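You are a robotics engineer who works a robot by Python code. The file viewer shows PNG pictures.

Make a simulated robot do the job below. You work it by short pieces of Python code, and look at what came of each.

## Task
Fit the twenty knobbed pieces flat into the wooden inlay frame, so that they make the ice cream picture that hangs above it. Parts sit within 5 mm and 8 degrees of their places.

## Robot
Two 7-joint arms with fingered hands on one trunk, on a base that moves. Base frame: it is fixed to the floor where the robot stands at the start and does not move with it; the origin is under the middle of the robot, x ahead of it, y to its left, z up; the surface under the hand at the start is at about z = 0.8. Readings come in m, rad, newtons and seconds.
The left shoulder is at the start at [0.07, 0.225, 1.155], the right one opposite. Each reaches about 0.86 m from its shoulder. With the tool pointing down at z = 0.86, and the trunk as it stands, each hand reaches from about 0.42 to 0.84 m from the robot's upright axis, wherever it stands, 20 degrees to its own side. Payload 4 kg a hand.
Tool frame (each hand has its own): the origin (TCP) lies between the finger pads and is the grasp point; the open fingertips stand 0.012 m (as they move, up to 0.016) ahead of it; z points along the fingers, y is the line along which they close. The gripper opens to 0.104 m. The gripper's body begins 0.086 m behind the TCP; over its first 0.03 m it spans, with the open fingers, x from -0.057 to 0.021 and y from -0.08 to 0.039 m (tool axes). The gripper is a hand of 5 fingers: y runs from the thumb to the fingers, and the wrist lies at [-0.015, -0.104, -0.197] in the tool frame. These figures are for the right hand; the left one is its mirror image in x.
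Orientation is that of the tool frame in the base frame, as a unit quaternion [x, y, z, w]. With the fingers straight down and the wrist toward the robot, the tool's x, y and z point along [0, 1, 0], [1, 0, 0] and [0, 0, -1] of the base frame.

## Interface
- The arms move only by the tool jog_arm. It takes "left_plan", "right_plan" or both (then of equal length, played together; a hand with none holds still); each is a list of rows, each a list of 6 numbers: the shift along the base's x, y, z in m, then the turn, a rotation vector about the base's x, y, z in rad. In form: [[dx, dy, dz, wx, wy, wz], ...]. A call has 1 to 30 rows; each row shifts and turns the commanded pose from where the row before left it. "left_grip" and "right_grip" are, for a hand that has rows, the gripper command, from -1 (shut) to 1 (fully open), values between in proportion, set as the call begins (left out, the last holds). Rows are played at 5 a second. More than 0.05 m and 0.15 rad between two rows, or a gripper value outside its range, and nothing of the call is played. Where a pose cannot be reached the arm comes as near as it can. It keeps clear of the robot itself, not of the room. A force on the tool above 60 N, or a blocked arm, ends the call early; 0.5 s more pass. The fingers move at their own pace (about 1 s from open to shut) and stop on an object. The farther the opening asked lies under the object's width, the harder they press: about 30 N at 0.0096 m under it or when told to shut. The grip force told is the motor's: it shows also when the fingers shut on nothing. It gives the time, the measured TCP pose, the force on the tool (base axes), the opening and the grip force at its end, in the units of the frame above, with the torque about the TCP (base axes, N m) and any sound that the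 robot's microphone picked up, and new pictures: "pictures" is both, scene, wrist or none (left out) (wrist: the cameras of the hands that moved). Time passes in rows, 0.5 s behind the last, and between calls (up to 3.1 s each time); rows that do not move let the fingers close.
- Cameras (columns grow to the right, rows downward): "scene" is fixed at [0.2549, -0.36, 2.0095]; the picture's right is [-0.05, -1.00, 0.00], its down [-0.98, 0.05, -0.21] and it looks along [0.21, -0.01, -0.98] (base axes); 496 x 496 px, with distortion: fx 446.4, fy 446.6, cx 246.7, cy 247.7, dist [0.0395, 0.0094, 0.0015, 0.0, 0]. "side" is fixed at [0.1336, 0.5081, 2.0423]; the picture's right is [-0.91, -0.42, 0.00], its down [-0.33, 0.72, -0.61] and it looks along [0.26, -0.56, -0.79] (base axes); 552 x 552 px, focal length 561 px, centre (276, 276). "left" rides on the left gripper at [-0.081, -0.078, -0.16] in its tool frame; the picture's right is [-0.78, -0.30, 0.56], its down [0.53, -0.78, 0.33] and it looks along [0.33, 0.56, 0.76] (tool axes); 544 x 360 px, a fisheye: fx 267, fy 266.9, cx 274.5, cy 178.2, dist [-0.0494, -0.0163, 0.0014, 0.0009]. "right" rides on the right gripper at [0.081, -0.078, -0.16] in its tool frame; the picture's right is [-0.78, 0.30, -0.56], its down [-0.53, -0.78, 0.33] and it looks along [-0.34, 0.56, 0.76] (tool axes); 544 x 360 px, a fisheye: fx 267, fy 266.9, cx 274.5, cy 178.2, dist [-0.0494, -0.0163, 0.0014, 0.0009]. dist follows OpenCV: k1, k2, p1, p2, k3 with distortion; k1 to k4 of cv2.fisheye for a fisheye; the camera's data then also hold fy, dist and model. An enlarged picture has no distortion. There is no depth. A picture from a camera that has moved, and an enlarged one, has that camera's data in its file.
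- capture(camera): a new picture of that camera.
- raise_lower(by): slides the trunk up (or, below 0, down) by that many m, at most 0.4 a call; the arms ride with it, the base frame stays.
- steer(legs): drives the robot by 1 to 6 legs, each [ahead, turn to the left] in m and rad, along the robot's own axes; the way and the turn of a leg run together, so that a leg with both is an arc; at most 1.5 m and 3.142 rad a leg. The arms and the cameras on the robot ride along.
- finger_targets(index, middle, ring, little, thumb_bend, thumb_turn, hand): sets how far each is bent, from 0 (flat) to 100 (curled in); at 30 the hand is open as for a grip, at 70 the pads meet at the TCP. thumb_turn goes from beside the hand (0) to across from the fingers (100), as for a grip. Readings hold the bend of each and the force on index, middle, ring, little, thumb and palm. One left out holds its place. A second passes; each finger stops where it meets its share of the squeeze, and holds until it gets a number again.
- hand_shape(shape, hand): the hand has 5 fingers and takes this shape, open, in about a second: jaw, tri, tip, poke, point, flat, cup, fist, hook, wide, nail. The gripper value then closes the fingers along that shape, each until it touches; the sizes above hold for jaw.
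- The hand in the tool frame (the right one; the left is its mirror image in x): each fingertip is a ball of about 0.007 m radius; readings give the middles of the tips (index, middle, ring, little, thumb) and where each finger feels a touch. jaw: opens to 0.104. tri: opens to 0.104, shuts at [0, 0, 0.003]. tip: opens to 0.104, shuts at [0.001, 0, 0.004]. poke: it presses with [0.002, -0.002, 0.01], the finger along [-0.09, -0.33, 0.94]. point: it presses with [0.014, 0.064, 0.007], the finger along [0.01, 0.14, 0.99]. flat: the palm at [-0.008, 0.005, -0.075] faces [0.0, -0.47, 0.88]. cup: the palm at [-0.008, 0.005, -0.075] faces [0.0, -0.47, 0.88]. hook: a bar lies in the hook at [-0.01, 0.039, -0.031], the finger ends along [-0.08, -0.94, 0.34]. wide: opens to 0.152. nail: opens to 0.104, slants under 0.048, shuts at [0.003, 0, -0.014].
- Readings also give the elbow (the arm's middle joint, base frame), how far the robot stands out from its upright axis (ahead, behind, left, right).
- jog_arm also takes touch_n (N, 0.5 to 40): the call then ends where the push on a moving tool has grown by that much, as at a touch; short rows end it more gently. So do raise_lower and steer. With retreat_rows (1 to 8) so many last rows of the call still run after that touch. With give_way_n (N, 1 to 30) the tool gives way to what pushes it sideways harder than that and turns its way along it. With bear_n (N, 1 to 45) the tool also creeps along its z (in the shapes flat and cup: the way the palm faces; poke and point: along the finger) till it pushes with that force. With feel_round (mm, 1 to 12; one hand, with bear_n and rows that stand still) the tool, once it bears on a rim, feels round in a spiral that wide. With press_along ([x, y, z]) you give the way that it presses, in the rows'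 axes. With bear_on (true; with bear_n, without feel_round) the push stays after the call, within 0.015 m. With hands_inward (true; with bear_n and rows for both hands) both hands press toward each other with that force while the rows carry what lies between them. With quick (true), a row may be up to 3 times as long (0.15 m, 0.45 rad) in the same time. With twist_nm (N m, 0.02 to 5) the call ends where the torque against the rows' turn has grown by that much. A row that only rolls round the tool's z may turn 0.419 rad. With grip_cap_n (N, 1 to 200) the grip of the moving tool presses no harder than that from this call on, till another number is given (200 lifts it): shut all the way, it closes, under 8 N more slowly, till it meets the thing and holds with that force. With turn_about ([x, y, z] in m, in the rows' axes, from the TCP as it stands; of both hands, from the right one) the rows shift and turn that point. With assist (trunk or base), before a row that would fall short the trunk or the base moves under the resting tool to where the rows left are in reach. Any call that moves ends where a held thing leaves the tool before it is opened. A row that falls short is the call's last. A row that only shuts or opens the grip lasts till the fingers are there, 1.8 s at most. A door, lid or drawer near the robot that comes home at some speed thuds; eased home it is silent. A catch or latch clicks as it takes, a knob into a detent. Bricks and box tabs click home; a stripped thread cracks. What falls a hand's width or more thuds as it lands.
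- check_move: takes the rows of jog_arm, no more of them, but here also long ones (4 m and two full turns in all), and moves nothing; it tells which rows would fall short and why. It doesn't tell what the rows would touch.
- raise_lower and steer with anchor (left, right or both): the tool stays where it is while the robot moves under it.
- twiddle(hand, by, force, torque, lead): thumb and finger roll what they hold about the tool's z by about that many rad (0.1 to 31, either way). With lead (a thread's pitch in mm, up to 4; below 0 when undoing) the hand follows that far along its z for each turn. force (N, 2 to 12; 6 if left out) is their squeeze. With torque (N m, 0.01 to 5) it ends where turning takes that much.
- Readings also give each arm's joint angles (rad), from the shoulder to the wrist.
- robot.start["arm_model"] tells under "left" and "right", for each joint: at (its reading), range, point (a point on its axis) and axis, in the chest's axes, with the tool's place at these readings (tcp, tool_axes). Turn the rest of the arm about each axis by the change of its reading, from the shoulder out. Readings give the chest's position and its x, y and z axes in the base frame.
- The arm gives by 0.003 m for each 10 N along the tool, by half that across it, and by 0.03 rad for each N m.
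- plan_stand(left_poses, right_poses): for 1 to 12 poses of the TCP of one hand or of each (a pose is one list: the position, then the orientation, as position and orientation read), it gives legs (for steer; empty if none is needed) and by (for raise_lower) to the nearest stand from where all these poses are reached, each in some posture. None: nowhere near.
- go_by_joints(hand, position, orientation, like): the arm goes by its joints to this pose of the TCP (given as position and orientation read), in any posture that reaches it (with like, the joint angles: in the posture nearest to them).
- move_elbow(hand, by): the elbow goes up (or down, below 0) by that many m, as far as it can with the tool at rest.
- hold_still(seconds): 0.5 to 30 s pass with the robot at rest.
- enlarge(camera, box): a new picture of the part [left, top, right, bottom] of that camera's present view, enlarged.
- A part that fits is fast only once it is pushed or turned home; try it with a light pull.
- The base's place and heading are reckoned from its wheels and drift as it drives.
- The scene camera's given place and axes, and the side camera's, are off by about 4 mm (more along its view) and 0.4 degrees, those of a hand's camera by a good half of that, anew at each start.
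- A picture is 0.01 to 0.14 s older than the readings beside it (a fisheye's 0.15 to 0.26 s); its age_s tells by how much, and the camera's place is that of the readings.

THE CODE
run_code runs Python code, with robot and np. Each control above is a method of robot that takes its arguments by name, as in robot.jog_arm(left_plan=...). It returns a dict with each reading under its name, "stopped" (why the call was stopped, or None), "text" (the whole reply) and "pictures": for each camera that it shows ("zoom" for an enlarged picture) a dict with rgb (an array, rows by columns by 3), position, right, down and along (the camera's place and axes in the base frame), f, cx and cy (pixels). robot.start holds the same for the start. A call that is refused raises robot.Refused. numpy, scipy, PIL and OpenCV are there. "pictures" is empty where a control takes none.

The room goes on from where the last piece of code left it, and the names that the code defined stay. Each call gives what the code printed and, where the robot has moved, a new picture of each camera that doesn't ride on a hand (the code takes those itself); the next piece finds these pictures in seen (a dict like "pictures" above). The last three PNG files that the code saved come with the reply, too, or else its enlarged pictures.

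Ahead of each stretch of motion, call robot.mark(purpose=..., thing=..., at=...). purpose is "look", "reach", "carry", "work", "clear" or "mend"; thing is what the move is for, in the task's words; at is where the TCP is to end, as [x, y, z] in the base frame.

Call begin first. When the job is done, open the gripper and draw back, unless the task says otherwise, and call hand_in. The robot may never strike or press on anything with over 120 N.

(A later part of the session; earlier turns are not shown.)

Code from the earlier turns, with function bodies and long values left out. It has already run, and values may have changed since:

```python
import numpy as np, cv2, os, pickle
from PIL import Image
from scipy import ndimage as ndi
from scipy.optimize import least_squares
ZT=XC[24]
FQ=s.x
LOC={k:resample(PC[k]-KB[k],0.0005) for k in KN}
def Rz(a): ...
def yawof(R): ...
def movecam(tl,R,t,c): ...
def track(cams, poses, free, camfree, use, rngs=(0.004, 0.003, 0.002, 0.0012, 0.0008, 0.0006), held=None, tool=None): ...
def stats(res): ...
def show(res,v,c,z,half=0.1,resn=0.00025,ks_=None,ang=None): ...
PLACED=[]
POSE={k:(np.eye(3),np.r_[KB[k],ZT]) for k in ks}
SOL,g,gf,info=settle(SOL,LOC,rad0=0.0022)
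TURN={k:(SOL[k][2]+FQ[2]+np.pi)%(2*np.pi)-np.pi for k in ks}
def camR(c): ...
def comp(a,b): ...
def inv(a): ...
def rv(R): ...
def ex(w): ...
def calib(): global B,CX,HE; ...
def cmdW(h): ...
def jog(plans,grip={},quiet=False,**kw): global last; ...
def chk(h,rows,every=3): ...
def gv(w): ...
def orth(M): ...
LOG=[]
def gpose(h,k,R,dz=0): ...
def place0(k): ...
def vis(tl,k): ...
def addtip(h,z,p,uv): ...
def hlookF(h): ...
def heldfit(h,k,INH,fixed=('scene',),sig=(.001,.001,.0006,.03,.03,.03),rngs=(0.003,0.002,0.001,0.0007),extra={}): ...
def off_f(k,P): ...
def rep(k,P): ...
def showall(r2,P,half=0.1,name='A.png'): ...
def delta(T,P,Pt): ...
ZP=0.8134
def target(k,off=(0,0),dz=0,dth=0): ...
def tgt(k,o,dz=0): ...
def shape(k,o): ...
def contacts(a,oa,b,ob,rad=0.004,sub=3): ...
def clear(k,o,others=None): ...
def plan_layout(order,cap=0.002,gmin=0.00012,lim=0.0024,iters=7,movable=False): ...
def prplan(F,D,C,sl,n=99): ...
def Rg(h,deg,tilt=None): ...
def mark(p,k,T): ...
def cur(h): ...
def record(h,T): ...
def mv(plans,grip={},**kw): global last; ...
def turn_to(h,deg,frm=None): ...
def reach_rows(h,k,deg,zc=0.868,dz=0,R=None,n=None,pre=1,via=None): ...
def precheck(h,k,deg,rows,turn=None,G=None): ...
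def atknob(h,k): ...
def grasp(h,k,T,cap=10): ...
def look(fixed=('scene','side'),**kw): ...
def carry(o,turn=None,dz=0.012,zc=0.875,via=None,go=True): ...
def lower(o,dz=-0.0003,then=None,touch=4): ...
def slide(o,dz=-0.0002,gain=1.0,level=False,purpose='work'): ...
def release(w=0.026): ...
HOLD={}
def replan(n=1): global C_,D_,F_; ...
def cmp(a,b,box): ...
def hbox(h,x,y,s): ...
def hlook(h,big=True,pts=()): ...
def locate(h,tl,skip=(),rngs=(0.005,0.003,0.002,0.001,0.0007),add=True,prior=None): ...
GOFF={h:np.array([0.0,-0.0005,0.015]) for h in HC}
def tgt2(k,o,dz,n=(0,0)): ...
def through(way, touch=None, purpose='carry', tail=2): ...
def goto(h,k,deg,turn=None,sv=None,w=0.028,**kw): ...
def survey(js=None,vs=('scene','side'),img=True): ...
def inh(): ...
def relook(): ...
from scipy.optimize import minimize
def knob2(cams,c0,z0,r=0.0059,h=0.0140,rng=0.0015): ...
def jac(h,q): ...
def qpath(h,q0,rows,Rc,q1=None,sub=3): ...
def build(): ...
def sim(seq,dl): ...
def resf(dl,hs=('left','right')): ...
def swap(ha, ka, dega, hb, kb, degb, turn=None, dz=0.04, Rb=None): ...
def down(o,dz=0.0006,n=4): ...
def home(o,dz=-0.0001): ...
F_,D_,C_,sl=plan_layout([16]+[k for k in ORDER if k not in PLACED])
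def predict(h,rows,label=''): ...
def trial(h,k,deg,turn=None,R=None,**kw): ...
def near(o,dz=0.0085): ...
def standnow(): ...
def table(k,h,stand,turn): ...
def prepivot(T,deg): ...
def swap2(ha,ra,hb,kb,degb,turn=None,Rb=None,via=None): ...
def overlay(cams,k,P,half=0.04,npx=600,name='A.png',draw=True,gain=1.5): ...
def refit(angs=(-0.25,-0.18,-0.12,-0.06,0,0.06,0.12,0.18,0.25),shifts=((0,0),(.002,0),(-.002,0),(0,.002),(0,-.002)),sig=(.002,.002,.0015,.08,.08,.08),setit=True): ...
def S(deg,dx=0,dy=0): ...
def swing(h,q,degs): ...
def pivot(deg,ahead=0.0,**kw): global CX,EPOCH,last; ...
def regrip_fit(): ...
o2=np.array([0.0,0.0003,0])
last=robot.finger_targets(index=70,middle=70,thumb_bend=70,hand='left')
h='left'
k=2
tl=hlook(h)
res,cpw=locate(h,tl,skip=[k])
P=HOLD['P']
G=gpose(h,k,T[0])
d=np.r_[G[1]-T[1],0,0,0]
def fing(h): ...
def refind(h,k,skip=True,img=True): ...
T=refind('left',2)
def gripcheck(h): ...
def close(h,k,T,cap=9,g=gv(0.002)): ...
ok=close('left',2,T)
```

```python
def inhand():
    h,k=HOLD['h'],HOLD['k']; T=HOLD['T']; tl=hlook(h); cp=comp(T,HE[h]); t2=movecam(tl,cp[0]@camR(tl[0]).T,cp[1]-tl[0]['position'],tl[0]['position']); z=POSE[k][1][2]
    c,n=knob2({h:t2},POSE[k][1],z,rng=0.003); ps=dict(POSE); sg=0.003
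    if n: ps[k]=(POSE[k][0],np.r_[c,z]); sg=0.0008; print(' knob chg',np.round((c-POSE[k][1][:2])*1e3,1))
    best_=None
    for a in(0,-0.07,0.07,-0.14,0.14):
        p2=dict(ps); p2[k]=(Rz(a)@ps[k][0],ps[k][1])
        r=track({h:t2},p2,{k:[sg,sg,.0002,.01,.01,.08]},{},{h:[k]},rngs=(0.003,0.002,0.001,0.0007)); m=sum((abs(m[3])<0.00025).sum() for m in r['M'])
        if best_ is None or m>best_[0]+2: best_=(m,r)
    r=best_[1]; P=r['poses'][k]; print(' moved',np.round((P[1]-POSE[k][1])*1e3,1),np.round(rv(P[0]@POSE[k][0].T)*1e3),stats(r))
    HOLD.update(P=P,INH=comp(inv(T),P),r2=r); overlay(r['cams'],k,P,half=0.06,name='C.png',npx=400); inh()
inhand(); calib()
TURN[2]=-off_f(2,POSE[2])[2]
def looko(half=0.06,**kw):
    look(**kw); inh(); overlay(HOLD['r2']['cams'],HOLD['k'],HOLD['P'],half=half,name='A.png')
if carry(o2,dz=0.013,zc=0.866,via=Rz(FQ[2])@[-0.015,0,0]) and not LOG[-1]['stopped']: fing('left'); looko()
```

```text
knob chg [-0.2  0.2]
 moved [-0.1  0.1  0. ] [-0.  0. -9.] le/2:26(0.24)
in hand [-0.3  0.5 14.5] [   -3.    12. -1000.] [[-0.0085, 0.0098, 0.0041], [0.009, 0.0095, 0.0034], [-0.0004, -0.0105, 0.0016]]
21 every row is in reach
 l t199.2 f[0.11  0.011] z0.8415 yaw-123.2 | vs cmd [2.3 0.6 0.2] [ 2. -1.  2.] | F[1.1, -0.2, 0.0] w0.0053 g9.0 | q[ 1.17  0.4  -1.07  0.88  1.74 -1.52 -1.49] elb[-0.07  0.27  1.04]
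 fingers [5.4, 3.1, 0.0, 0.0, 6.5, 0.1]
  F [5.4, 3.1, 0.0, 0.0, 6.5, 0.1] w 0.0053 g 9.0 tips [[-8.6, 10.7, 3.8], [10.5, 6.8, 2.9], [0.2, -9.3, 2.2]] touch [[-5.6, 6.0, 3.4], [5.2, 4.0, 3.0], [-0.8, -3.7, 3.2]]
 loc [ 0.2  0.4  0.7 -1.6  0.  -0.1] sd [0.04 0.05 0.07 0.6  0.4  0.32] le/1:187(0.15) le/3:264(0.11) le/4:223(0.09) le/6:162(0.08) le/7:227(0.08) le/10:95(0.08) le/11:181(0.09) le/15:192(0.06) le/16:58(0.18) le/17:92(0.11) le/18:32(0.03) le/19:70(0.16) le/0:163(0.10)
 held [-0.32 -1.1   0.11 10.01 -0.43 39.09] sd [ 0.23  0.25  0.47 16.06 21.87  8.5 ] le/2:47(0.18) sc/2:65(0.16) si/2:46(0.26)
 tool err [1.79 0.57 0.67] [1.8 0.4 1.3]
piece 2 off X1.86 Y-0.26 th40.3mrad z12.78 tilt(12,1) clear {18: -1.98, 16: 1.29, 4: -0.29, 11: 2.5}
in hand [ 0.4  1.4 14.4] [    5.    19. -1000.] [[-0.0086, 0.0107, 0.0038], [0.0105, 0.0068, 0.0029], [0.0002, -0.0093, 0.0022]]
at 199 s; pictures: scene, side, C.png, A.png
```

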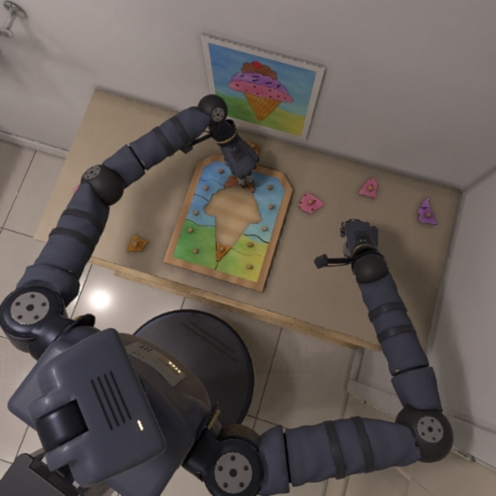

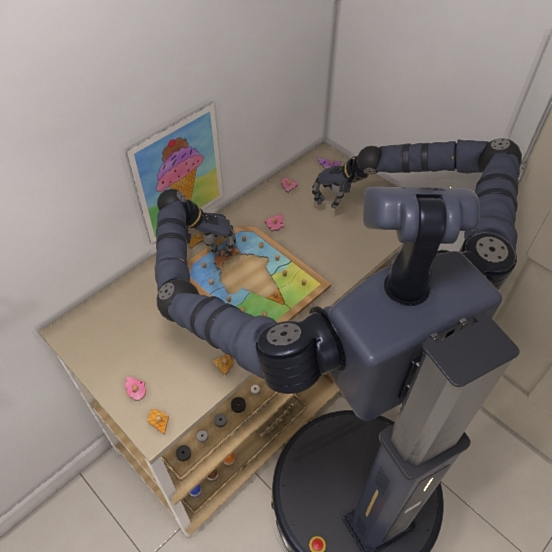

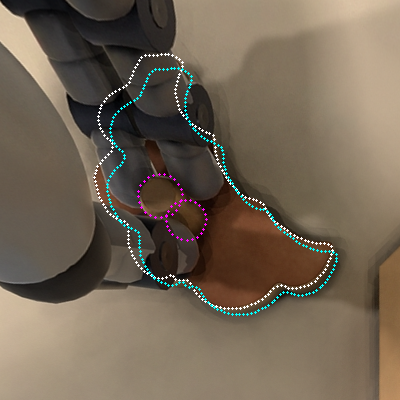

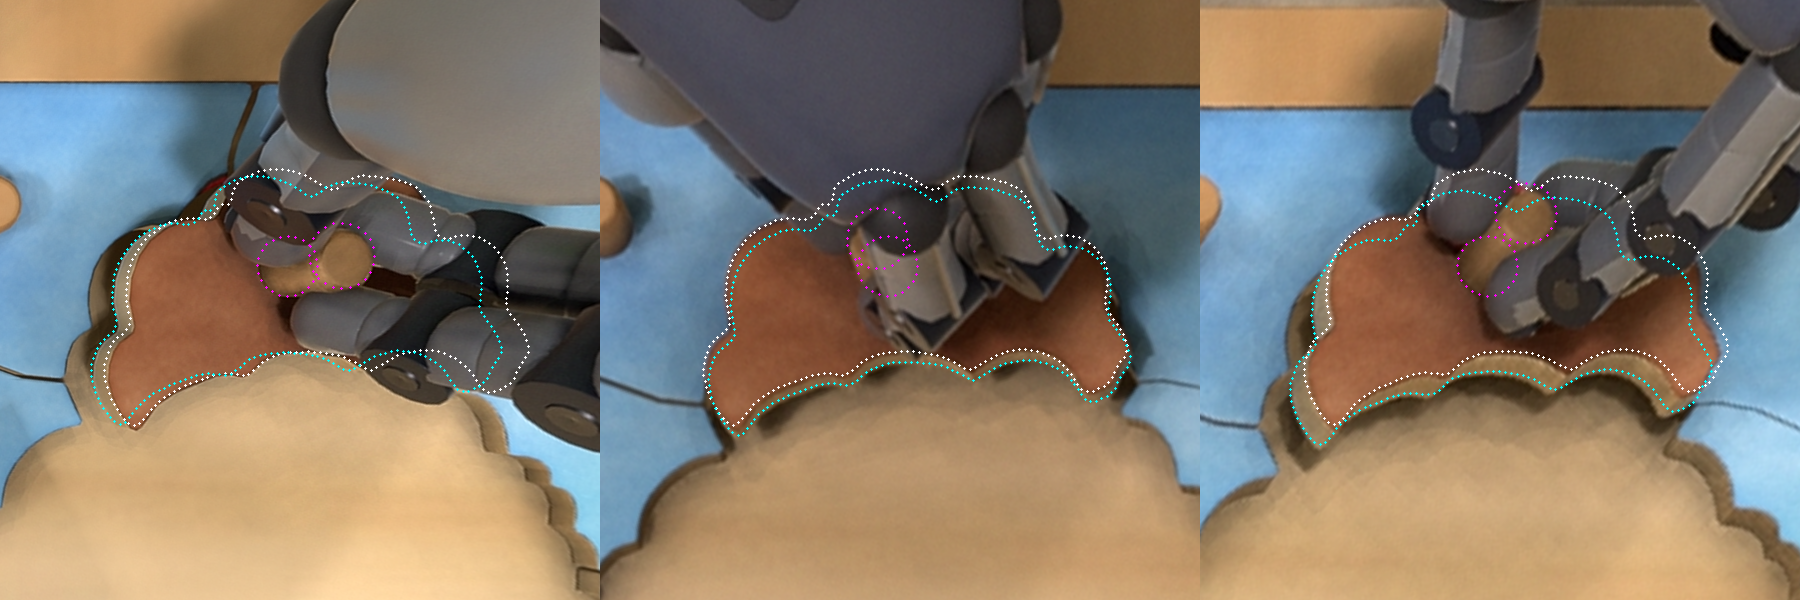

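```python
refit(angs=(-0.04,0,0.04),shifts=((0,0),(0.001,-0.001),(-0.001,-0.001),(0,-0.002)))
r=HOLD['r2']; P=HOLD['P']; c=P[1]+P[0][:,:2]@((LOC[2].max(0)+LOC[2].min(0))/2)
Image.fromarray(np.hstack([show(r,v,c,P[1][2],0.052,0.052/300) for v in r['cams']])).save('B.png')
```

```text
188 -0.04 (0, -0.002) piece 2 off X2.02 Y-0.40 th42.7mrad z12.36 tilt(-11,-39) le/2:59(0.16) sc/2:55(0.16) si/2:89(0.14) [ 0.2  0.3  0.5 14.  24.8  8.5]
188 0 (0, -0.002) piece 2 off X2.05 Y-0.37 th44.3mrad z12.29 tilt(-14,-44) le/2:59(0.16) sc/2:55(0.16) si/2:88(0.15) [ 0.2  0.2  0.5 14.8 25.9  8.3]
184 -0.04 (0.001, -0.001) piece 2 off X2.06 Y-0.28 th45.9mrad z12.33 tilt(-10,-39) le/2:57(0.16) sc/2:57(0.15) si/2:87(0.16) [ 0.2  0.3  0.5 13.1 25.1  8.5]
184 0 (-0.001, -0.001) piece 2 off X2.01 Y-0.37 th43.7mrad z12.36 tilt(-14,-41) le/2:58(0.17) sc/2:53(0.16) si/2:87(0.14) [ 0.2  0.2  0.5 13.2 25.2  8.2]
184 0.04 (0, -0.002) piece 2 off X2.07 Y-0.35 th45.6mrad z12.24 tilt(-18,-47) le/2:60(0.14) sc/2:53(0.17) si/2:88(0.16) [ 0.2  0.2  0.5 12.9 25.1  8.1]
{18: -2.21, 16: 1.28, 4: -0.34, 11: 2.72}
at 199 s; pictures: A.png, B.png
```

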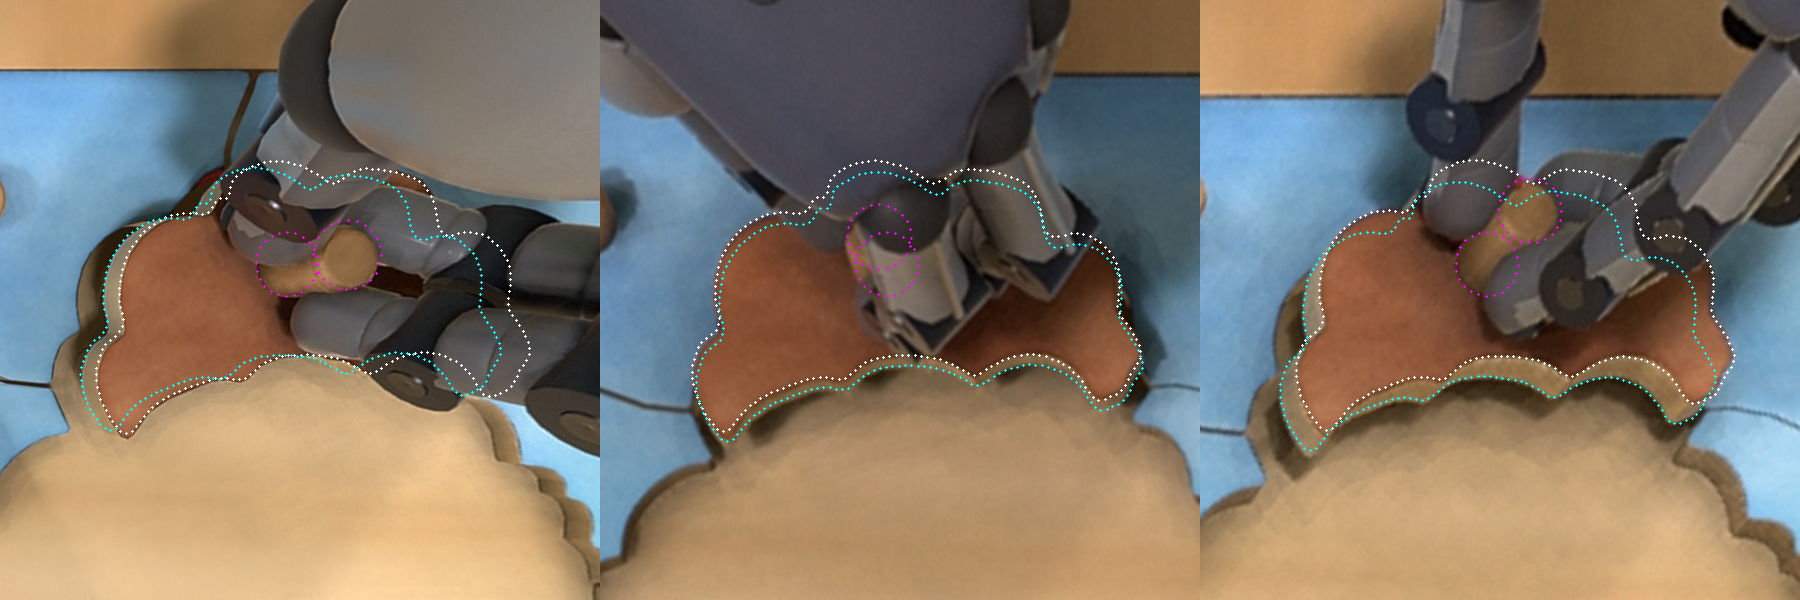

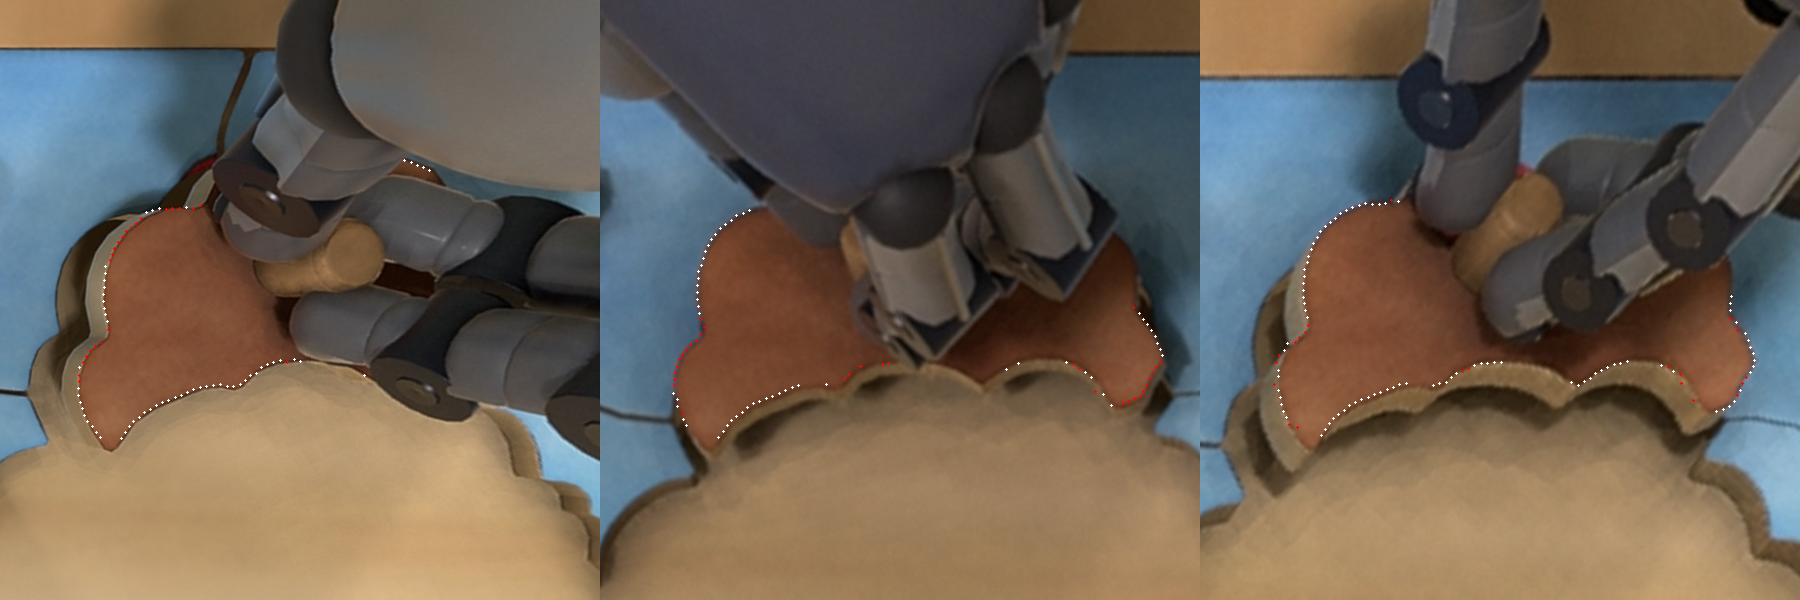

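```python
SIGH=(.001,.001,.0006,.04,.04,.03)
def lookr(img=True):
    look(); k=HOLD['k']; cams=HOLD['r2']['cams']; r=HOLD['r2']
    for it in range(2):
        ps=dict(POSE); ps[k]=r['poses'][k]; r=track(cams,ps,{k:(.001,.001,.0008,.04,.04,.03)},{},{v:[k] for v in cams},rngs=(0.0015,0.001,0.0007),held=k,tool=True)
    P=r['poses'][k]; HOLD.update(P=P,INH=comp(inv(HOLD['T']),P),r2=r); print(' ->',rep(k,P),stats(r),clear(k,off_f(k,P))); inh()
    if img: overlay(cams,k,P,half=float(np.ptp(LOC[k],axis=0).max())*0.5+0.014)
o2=D_[2].copy(); print(o2*1e3)
through([(tgt2(2,o2,0.0088),2,'l')]); lookr()
```

```text
[0.13792313 0.30072229 0.        ]
 l t200.1 f[0.1076 0.0099] z0.8360 yaw-125.6 | vs cmd [ 0.2 -1.4 -0.7] [-3. -4.  2.] | F[0.2, 0.2, -0.3] w0.0058 g9.6 | q[ 1.15  0.39 -1.06  0.85  1.77 -1.54 -1.57] elb[-0.07  0.27  1.04]
 loc [ 0.6 -0.4  1.   2.7 -1.1  2. ] sd [0.04 0.06 0.07 0.58 0.39 0.35] le/1:179(0.14) le/3:262(0.11) le/4:239(0.09) le/6:151(0.09) le/7:230(0.08) le/10:95(0.11) le/11:182(0.09) le/15:192(0.07) le/16:42(0.18) le/17:93(0.11) le/18:34(0.03) le/19:66(0.12) le/0:131(0.12)
 held [  0.11   0.49   0.05  15.01  -9.49 -13.28] sd [ 0.22  0.35  0.43 15.15 21.94  9.26] le/2:57(0.21) sc/2:49(0.21) si/2:80(0.19)
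 tool err [-0.77 -0.96 -0.29] [ 0.1 -4.3  1.5]
piece 2 off X-0.64 Y-0.17 th-11.9mrad z7.55 tilt(-8,-17) clear {18: 1.31, 16: -0.21, 4: 1.07, 11: 0.95}
 -> piece 2 off X-0.68 Y-0.03 th-12.1mrad z7.63 tilt(-17,-30) le/2:63(0.15) sc/2:50(0.19) si/2:78(0.15) {18: 1.43, 16: -0.12, 4: 0.94, 11: 0.81}
in hand [ 0.2  1.  14.7] [  14.   96. -995.] [[-0.0098, 0.0092, 0.0031], [0.009, 0.0068, 0.0024], [0.0002, -0.0093, 0.0022]]
at 200 s; pictures: scene, side, A.png
```

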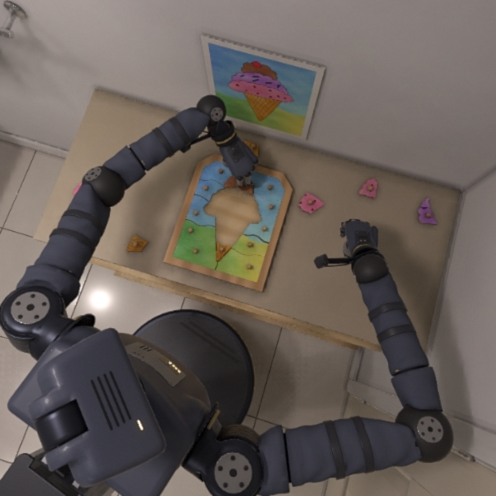

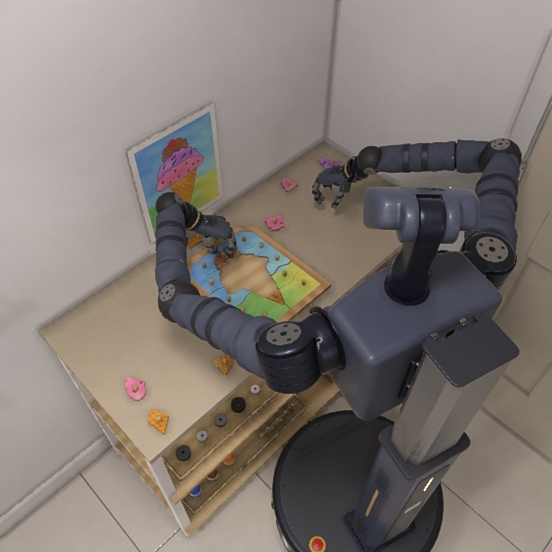

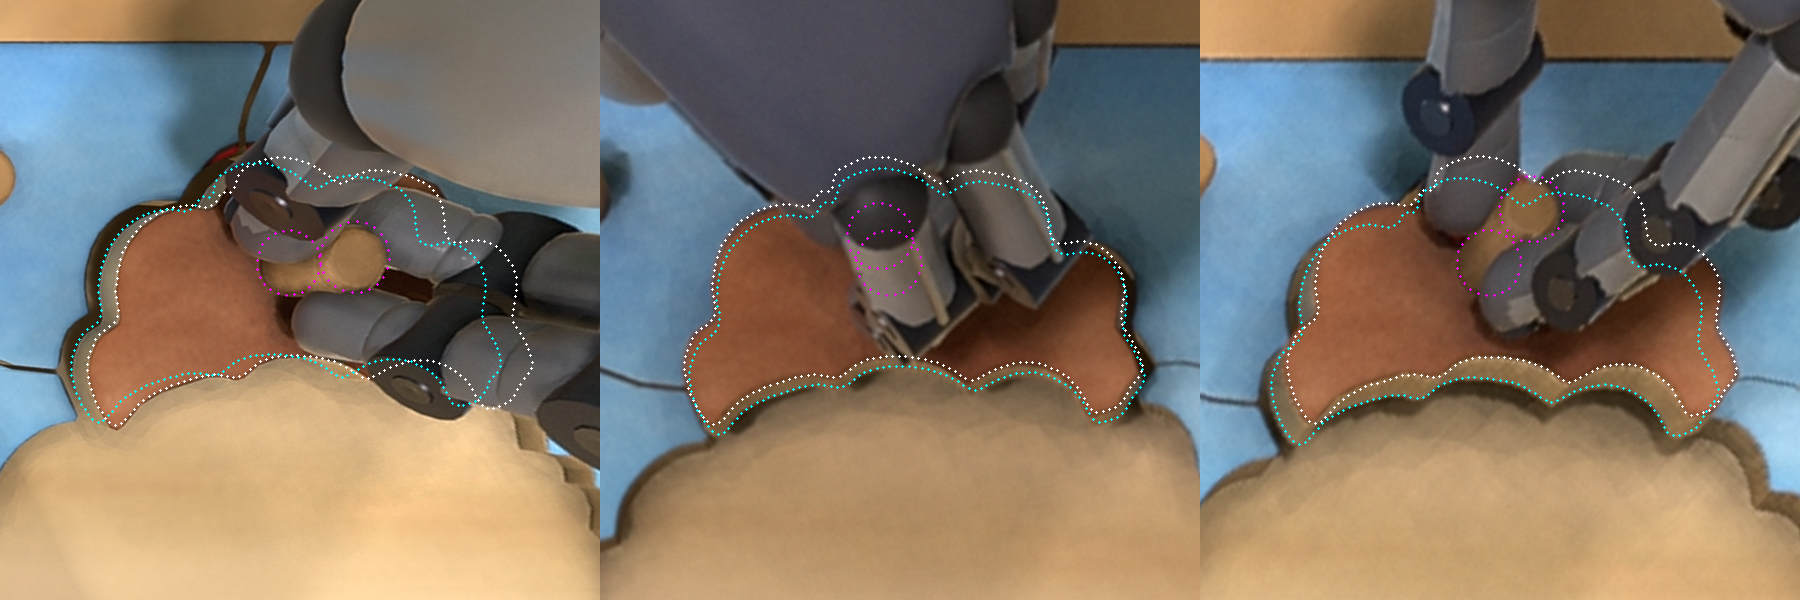

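```python
def tiltscan(xs=(-0.04,-0.02,0,0.02),ys=(-0.06,-0.04,-0.02,0,0.02)):
    k=HOLD['k']; cams=HOLD['r2']['cams']; P0=HOLD['P']; R0=Rz(yawof(P0[0]))
    for nx in xs:
        s=''
        for ny in ys:
            ps=dict(POSE); ps[k]=(ex(Rz(FQ[2])@[-ny,nx,0])@R0,P0[1])
            r=track(cams,ps,{k:(.002,.002,.002,1e-5,1e-5,.03)},{},{v:[k] for v in cams},rngs=(0.0015,0.001,0.0007,0.0007),held=k,tool=True)
            sc=sum(np.exp(-0.5*(m[3]/0.00018)**2).sum() for m in r['M']); o=off_f(k,r['poses'][k])*1e3
            s+=' %5.1f(%.1f,%.1f,%.0f,z%.1f)'%(sc,o[0],o[1],o[2],(r['poses'][k][1][2]-ZP)*1e3)
        print('nx %3.0f'%(nx*1e3),s)
tiltscan()
r=HOLD['r2']; P=HOLD['P']; c=P[1]+P[0][:,:2]@((LOC[2].max(0)+LOC[2].min(0))/2)
Image.fromarray(np.vstack([show(r,v,c,P[1][2],0.052,0.052/650)[330:1030] for v in ('scene','side')])).save('B.png')
```

```text
nx -40  113.8(-1.0,0.0,-16,z8.1) 124.8(-0.7,0.1,-9,z8.9) 119.5(-0.7,-0.0,-9,z9.1) 118.3(-0.9,0.2,-10,z9.2) 104.4(-1.3,0.6,-19,z9.3)
nx -20  111.3(-1.0,0.5,-20,z8.7) 132.8(-0.7,0.0,-12,z8.6) 135.2(-0.7,-0.0,-12,z8.8) 119.8(-0.8,0.2,-9,z9.1) 106.8(-1.2,0.5,-19,z9.2)
nx   0  116.9(-1.0,0.2,-24,z8.1) 141.1(-0.7,0.1,-15,z8.3) 152.1(-0.9,-0.1,-24,z8.8) 115.2(-0.8,0.1,-16,z9.3) 108.3(-1.2,0.2,-26,z9.5)
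nx  20  122.8(-0.9,0.3,-25,z8.1) 132.5(-1.0,0.3,-27,z8.5) 151.0(-1.1,0.0,-32,z8.9) 116.8(-1.1,0.0,-30,z9.4) 116.0(-0.7,0.1,-18,z9.6)
at 200 s; pictures: B.png
```

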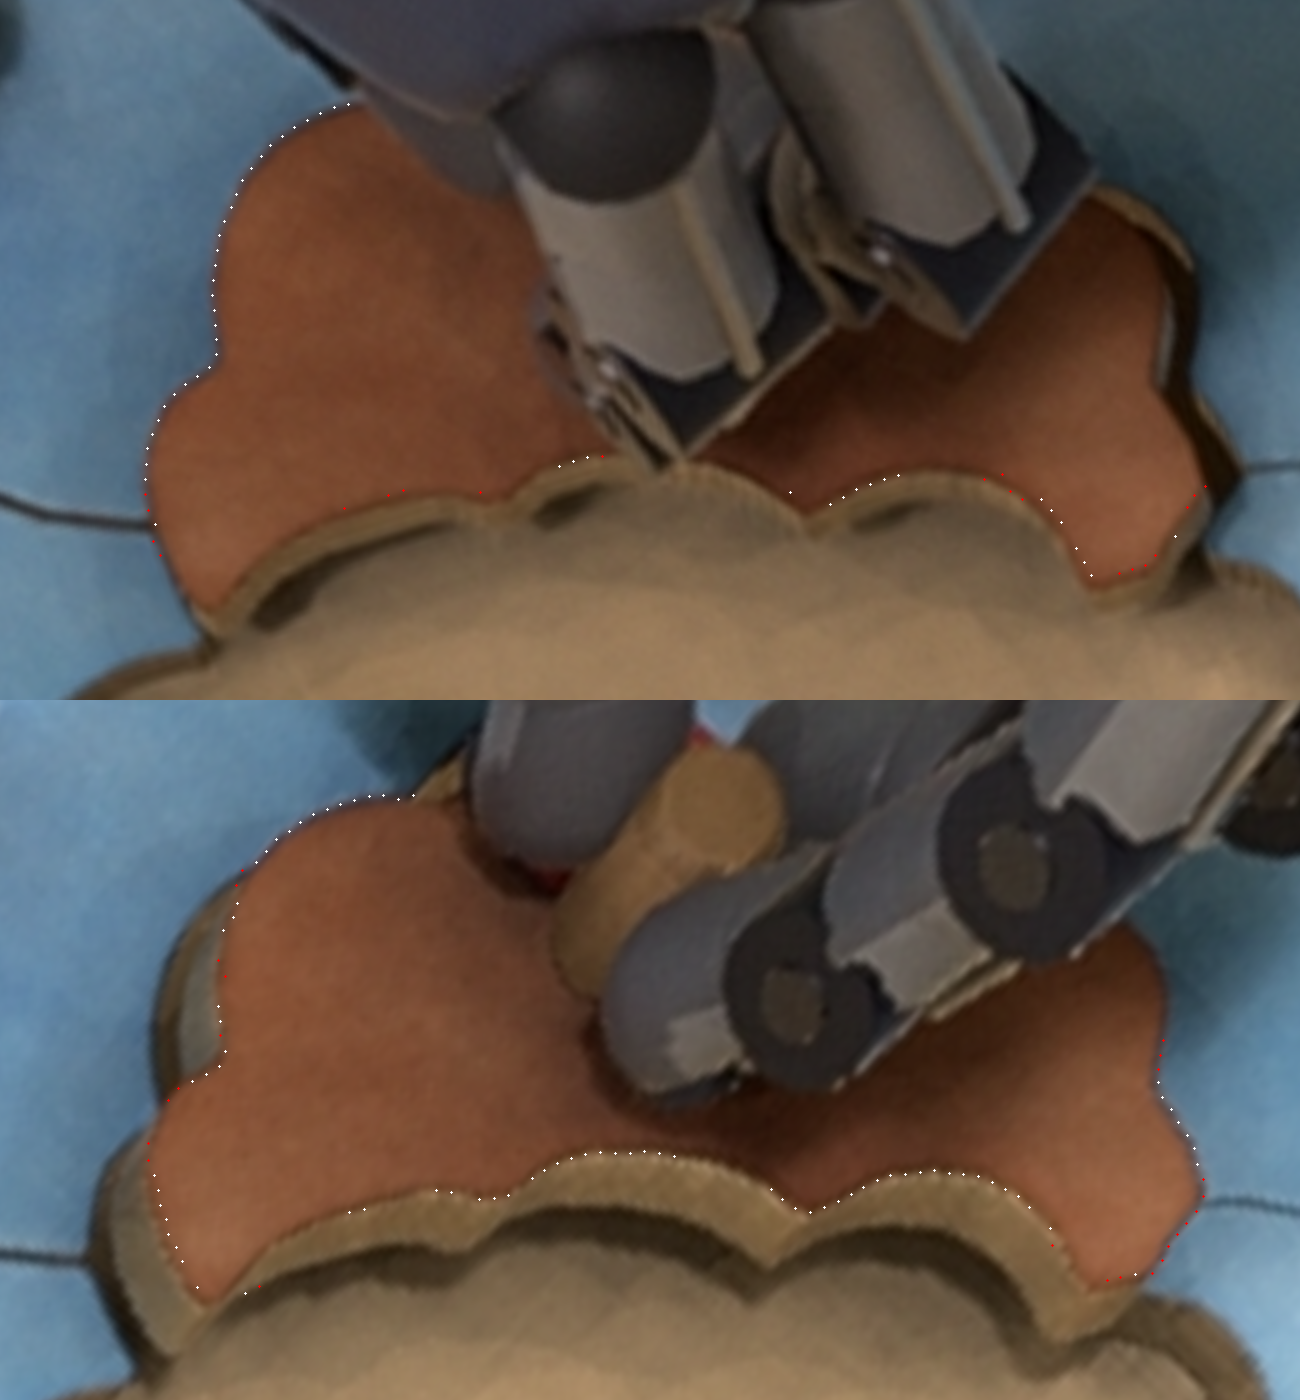

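```python
def finefit(xs=np.arange(-0.03,0.0301,0.015),ys=np.arange(-0.03,0.0301,0.015),img=True,around=True):
    k=HOLD['k']; cams=HOLD['r2']['cams']; P0=HOLD['P']; R0=Rz(yawof(P0[0])); n0=(Rz(-FQ[2])@P0[0][:,2])[:2] if around else np.zeros(2); out=[]
    for nx in xs+n0[0]:
        for ny in ys+n0[1]:
            ps=dict(POSE); ps[k]=(ex(Rz(FQ[2])@[-ny,nx,0])@R0,P0[1])
            r=track(cams,ps,{k:(.003,.003,.003,1e-5,1e-5,.06)},{},{v:[k] for v in cams},rngs=(0.0015,0.001,0.0007,0.0007),held=k,tool=True)
            sc=sum(np.exp(-0.5*(m[3]/0.00018)**2).sum() for m in r['M']); out.append(np.r_[sc,nx,ny,off_f(k,r['poses'][k]),r['poses'][k][1][2]-ZP])
    out=np.array(out); w=np.exp((out[:,0]-out[:,0].max())/(0.03*out[:,0].max())); w/=w.sum(); m=w@out; sd=np.sqrt(w@(out-m)**2)
    P=tgt2(k,m[3:6],m[6],m[1:3]); HOLD.update(P=P,INH=comp(inv(HOLD['T']),P))
    print(' fine',rep(k,P),'best %.0f'%out[:,0].max(),'sd',np.round(sd[1:]*1e3,1),clear(k,off_f(k,P)))
    if img: overlay(cams,k,P,half=float(np.ptp(LOC[k],axis=0).max())*0.5+0.014)
    return out
HOLD['P']=tgt2(2,[-0.0009,0,-0.024],0.0088,(0.005,-0.025)); out=finefit(np.arange(-0.02,0.021,0.01),np.arange(-0.02,0.021,0.01)); print(np.round(out[:,0].reshape(5,5)))
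```

```text
fine piece 2 off X-1.18 Y-0.05 th-33.7mrad z8.13 tilt(6,-18) best 158 sd [11.7  5.3  0.1  0.   4.7  0.2] {18: 1.36, 16: -0.47, 4: 0.52, 11: 0.46}
[[119. 138. 149. 148. 142.]
 [122. 128. 154. 156. 140.]
 [125. 131. 144. 158. 141.]
 [132. 139. 150. 158. 132.]
 [135. 139. 151. 153. 127.]]
at 200 s; pictures: A.png
```

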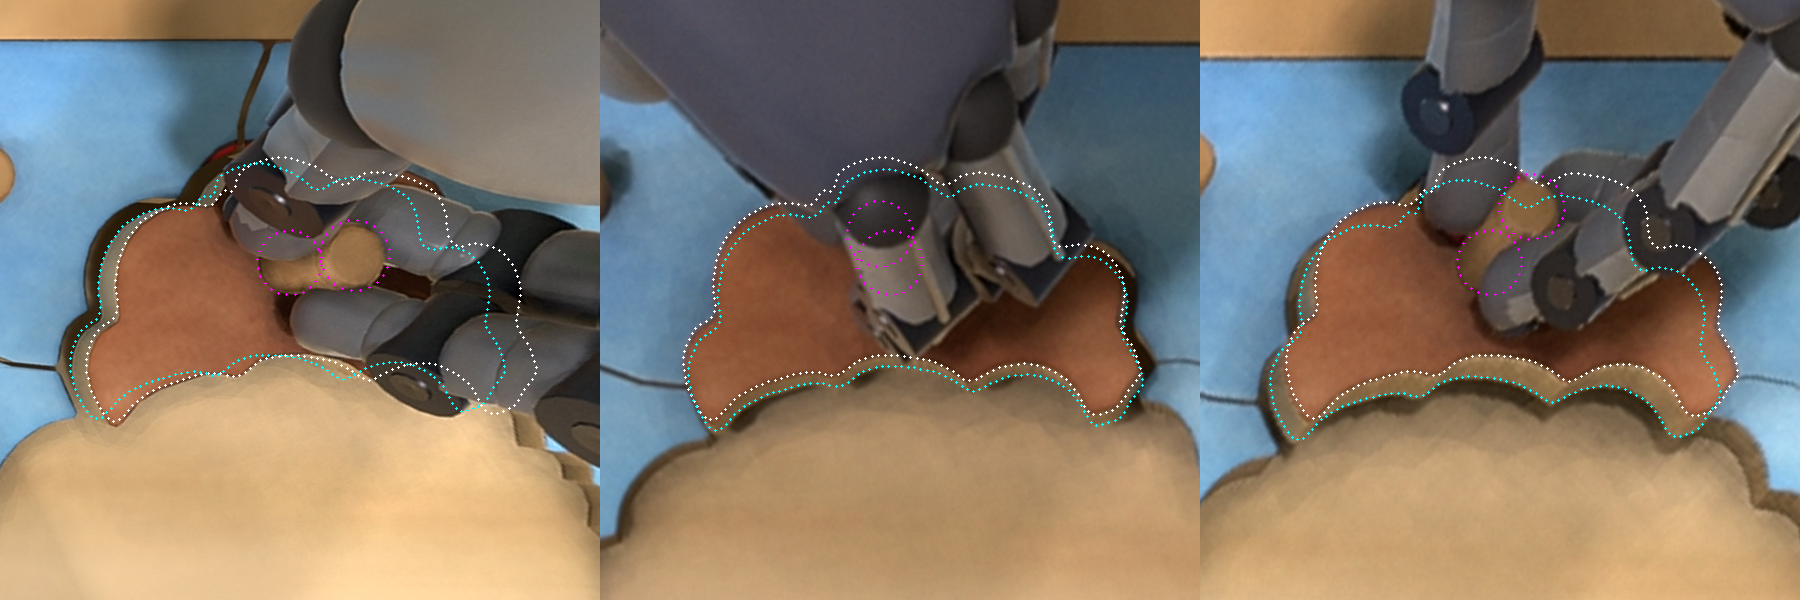

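```python
def lookf(**kw):
    look(); finefit(np.arange(-0.02,0.021,0.02),np.arange(-0.02,0.021,0.01),**kw); inh()
through([(tgt2(2,o2,0.0074),2,'l')]); lookf()
```

```text
l t201.0 f[0.1103 0.0118] z0.8364 yaw-123.7 | vs cmd [ 2.1 -0.4  1.6] [ 1. -3.  1.] | F[0.6, 0.4, 0.5] w0.0058 g9.3 | q[ 1.15  0.42 -1.07  0.88  1.79 -1.49 -1.55] elb[-0.07  0.28  1.04]
 loc [ 1.2 -0.  -0.9 -0.3 -1.5  2.1] sd [0.05 0.06 0.07 0.58 0.39 0.36] le/1:179(0.15) le/3:250(0.11) le/4:195(0.09) le/6:140(0.09) le/7:225(0.09) le/10:94(0.09) le/11:178(0.11) le/15:189(0.06) le/16:54(0.18) le/17:93(0.10) le/18:24(0.02) le/19:50(0.26) le/0:138(0.11)
 held [  0.04   0.18  -0.12 -12.84  -3.39 -34.15] sd [ 0.19  0.24  0.44 14.58 22.53  8.93] le/2:61(0.13) sc/2:58(0.26) si/2:85(0.15)
 tool err [0.34 1.12 0.8 ] [ 1.8  0.  -1.3]
piece 2 off X0.46 Y1.63 th-35.4mrad z7.08 tilt(-7,9) clear {18: 0.47, 16: 1.75, 4: -1.5, 11: -0.54}
 fine piece 2 off X0.30 Y1.67 th-40.2mrad z7.05 tilt(2,20) best 176 sd [11.4  8.2  0.   0.1  3.   0.2] {18: 0.71, 16: 1.72, 4: -1.62, 11: -0.67}
in hand [-0.5  1.2 14.3] [  16.   54. -998.] [[-0.0098, 0.0092, 0.0031], [0.0079, 0.0067, 0.0032], [0.0002, -0.0093, 0.0022]]
at 201 s; pictures: scene, side, A.png
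```

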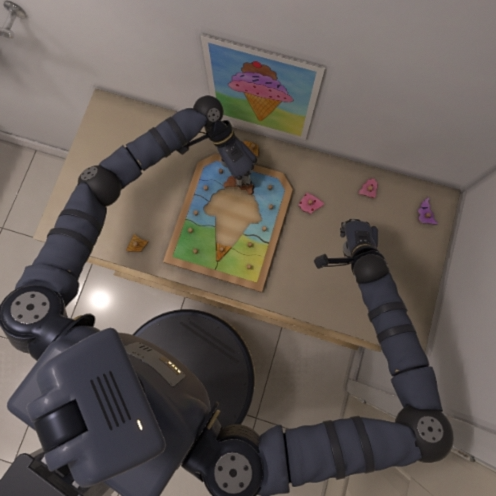

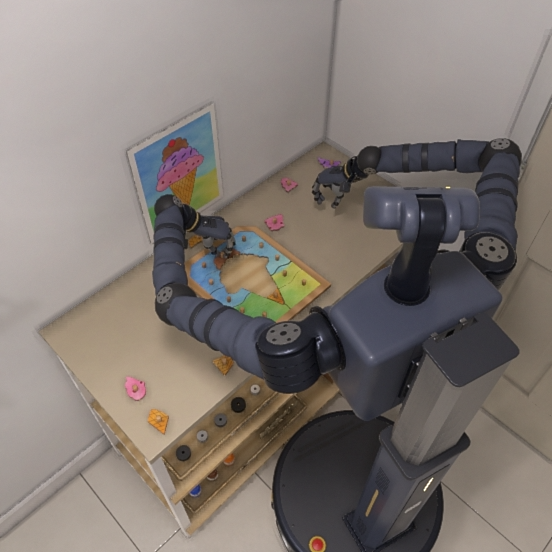

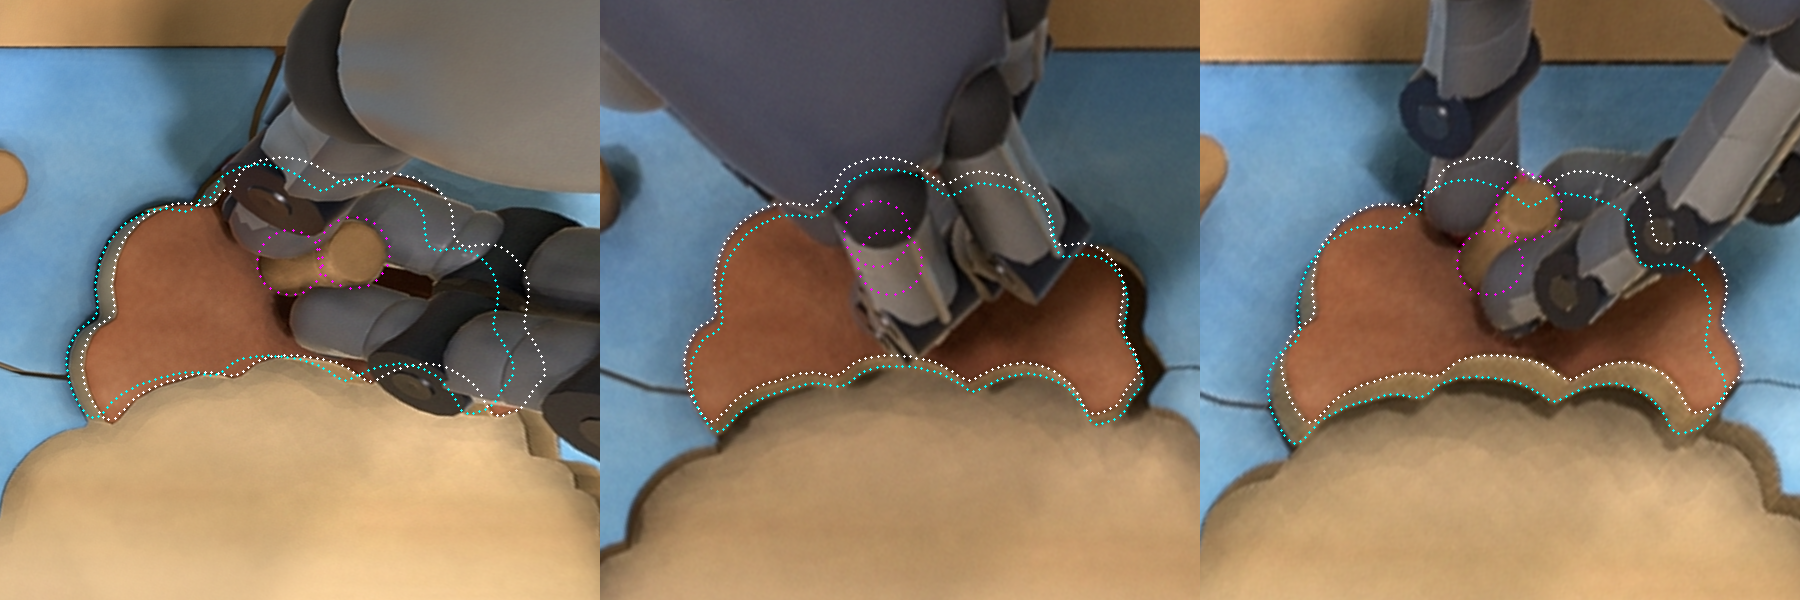

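```python
from matplotlib.path import Path as MPath
def sdfmap(k):
    # signed distance (m) to the placed neighbours and frame, in frame coords
    res=0.0001; c=SOL[k][:2]; n=1500; o=c-n*res/2; m=np.zeros((n,n),np.uint8)
    for j in PLACED:
        if j==k: continue
        A,_,_=shape(j,off_f(j,POSE[j])); cv2.fillPoly(m,[np.round((A-o)/res*16).astype(np.int32)[:,::-1]],1,shift=4)
    d=(ndi.distance_transform_edt(m==0)-ndi.distance_transform_edt(m>0))*res
    return lambda P:ndi.map_coordinates(d,((P-o)/res).T,order=1,mode='nearest')
def clear3(k,o,dz,n,S,zm=0.0007):
    A,_,c=shape(k,np.asarray(o,float)); zb=dz-0.006-(A-c)@np.asarray(n); s=zb<zm
    A=A-0.006*np.asarray(n)*(zb[:,None]<0)*0.5
    return (S(A[s]).min() if s.any() else 0.02), s.mean(), zb.min()
S2=sdfmap(2); print(clear3(2,D_[2],0,(0,0),S2))
def bestentry(k,dz,n,S,o0):
    f=lambda x:-min(clear3(k,[x[0]*1e-3,x[1]*1e-3,x[2]*0.02],dz,n,S)[0],0.003)*1e3+0.02*np.abs(x-o0).sum()
    s=min((minimize(f,o0+np.random.randn(3)*0.7,method='Nelder-Mead',options=dict(xatol=0.03,fatol=0.01,initial_simplex=o0+np.random.randn(4,3))) for _ in range(4)),key=lambda s:s.fun)
    o=[s.x[0]*1e-3,s.x[1]*1e-3,s.x[2]*0.02]; return np.round(np.array(o)*1e3,1),np.round(np.array(clear3(k,o,dz,n,S))*[1e3,1,1e3],2)
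for n,dz in[((0,-0.06),0.007),((0,-0.08),0.0075),((0,-0.08),0.0085),((0,0.08),0.0075),((0,0.08),0.008),((0.1,0),0.007),((-0.1,0),0.007),((-0.05,-0.06),0.008),((0.05,-0.06),0.007)]:
    print(n,dz,bestentry(2,dz,n,S2,np.array([0.1,0.3,0])))
import matplotlib; matplotlib.use('Agg'); import matplotlib.pyplot as plt
def plotfit(k,os_,name='B.png',half=0.06):
    fig,ax=plt.subplots(figsize=(13,9))
    for j in PLACED:
        if j!=k: A,_,_=shape(j,off_f(j,POSE[j])); ax.fill(-A[:,1]*1e3,A[:,0]*1e3,alpha=0.3,lw=0.5,ec='k')
    for o in os_: A,_,c=shape(k,np.asarray(o,float)); ax.plot(-A[:,1]*1e3,A[:,0]*1e3,lw=0.8); ax.plot(-c[1]*1e3,c[0]*1e3,'+')
    c=SOL[k][:2]; ax.set_xlim((-c[1]-half)*1e3,(-c[1]+half)*1e3); ax.set_ylim((c[0]-half*0.7)*1e3,(c[0]+half*0.7)*1e3); ax.set_aspect(1); fig.tight_layout(); fig.savefig(name,dpi=100); plt.close(fig)
plotfit(2,[D_[2],off_f(2,HOLD['P'])])
```

```text
Traceback (most recent call last):
  File "code122", line 1, in <module>
    from matplotlib.path import Path as MPath
ModuleNotFoundError: No module named 'matplotlib'
at 201 s; pictures: none, as the robot has not moved
```

```python
def sdfmap(k):
    res=0.0001; c=SOL[k][:2]; n=1500; o=c-n*res/2; m=np.zeros((n,n),np.uint8)
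    for j in PLACED:
        if j==k: continue
        A,_,_=shape(j,off_f(j,POSE[j])); cv2.fillPoly(m,[np.ascontiguousarray(np.round((A-o)/res*16).astype(np.int32)[:,::-1])],1,shift=4)
    d=(ndi.distance_transform_edt(m==0)-ndi.distance_transform_edt(m>0))*res
    return lambda P:ndi.map_coordinates(d,((P-o)/res).T,order=1,mode='nearest')
def clear3(k,o,dz,n,S,zm=0.0007):
    A,_,c=shape(k,np.asarray(o,float)); zb=dz-0.006-(A-c)@np.asarray(n); s=zb<zm
    A=A-0.006*np.asarray(n)
    return (S(A[s]).min() if s.any() else 0.02), s.mean(), zb.min()
S2=sdfmap(2); print(clear3(2,D_[2],0,(0,0),S2))
def bestentry(k,dz,n,S,o0):
    f=lambda x:-min(clear3(k,[x[0]*1e-3,x[1]*1e-3,x[2]*0.02],dz,n,S)[0],0.003)*1e3+0.02*np.abs(x-o0).sum()
    s=min((minimize(f,o0,method='Nelder-Mead',options=dict(xatol=0.03,fatol=0.01,initial_simplex=o0+np.random.randn(4,3))) for _ in range(4)),key=lambda s:s.fun)
    o=[s.x[0]*1e-3,s.x[1]*1e-3,s.x[2]*0.02]; return np.round(np.array(o)*1e3,1),np.round(np.array(clear3(k,o,dz,n,S))*[1e3,1,1e3],2)
for n,dz in[((0,-0.06),0.007),((0,-0.08),0.0075),((0,-0.08),0.0085),((0,0.08),0.0075),((0,0.08),0.008),((0.1,0),0.007),((-0.1,0),0.007),((-0.05,-0.06),0.008),((0.05,-0.06),0.007)]:
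    print(n,dz,bestentry(2,dz,n,S2,np.array([0.1,0.3,0])))
def plotfit(k,os_,name='B.png',half=0.06):
    W_,H_=1300,900; im=np.full((H_,W_,3),255,np.uint8); c=SOL[k][:2]; sc=W_/2/half
    px=lambda A:np.ascontiguousarray(np.round(np.c_[W_/2-(A[:,1]-c[1])*sc,H_/2-(A[:,0]-c[0])*sc]*16).astype(np.int32))
    for j in PLACED:
        if j!=k: A,_,_=shape(j,off_f(j,POSE[j])); cv2.fillPoly(im,[px(A)],(190,200,220),cv2.LINE_AA,4); cv2.polylines(im,[px(A)],True,(0,0,0),1,cv2.LINE_AA,4)
    for o,col in zip(os_,[(0,150,0),(255,0,0),(0,0,255)]):
        A,_,cc=shape(k,np.asarray(o,float)); cv2.polylines(im,[px(A)],True,col,1,cv2.LINE_AA,4); cv2.circle(im,tuple(int(v) for v in px(cc[None])[0]),64,col,-1,cv2.LINE_AA,4)
    Image.fromarray(im).save(name)
plotfit(2,[D_[2],off_f(2,HOLD['P'])])
```

```text
(np.float64(0.0006970121151432528), np.float64(1.0), np.float64(-0.006))
(0, -0.06) 0.007 (array([-3.6,  4. , -0.1]), array([ 3.01,  0.49, -1.83]))
(0, -0.08) 0.0075 (array([ -2.9,   3.2, -35.6]), array([ 3.01,  0.45, -2.22]))
(0, -0.08) 0.0085 (array([ -0. ,   2.6, -55.7]), array([ 3.  ,  0.34, -1.19]))
(0, 0.08) 0.0075 (array([-1.4, -2.4,  0.1]), array([ 3.  ,  0.37, -1.51]))
(0, 0.08) 0.008 (array([-1.4, -2.4,  0.1]), array([ 3.01,  0.31, -1.01]))
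(0.1, 0) 0.007 (array([-5.4,  0.3,  3.1]), array([ 3.  ,  0.36, -0.96]))
(-0.1, 0) 0.007 (array([0.1, 0.1, 6.3]), array([ 1.  ,  0.58, -2.08]))
(-0.05, -0.06) 0.008 (array([ -0.5,   2.8, -51.6]), array([ 3.  ,  0.37, -1.89]))
(0.05, -0.06) 0.007 (array([  -1.9,    1.2, -115.6]), array([ 3.  ,  0.48, -1.34]))
at 201 s; pictures: B.png
```

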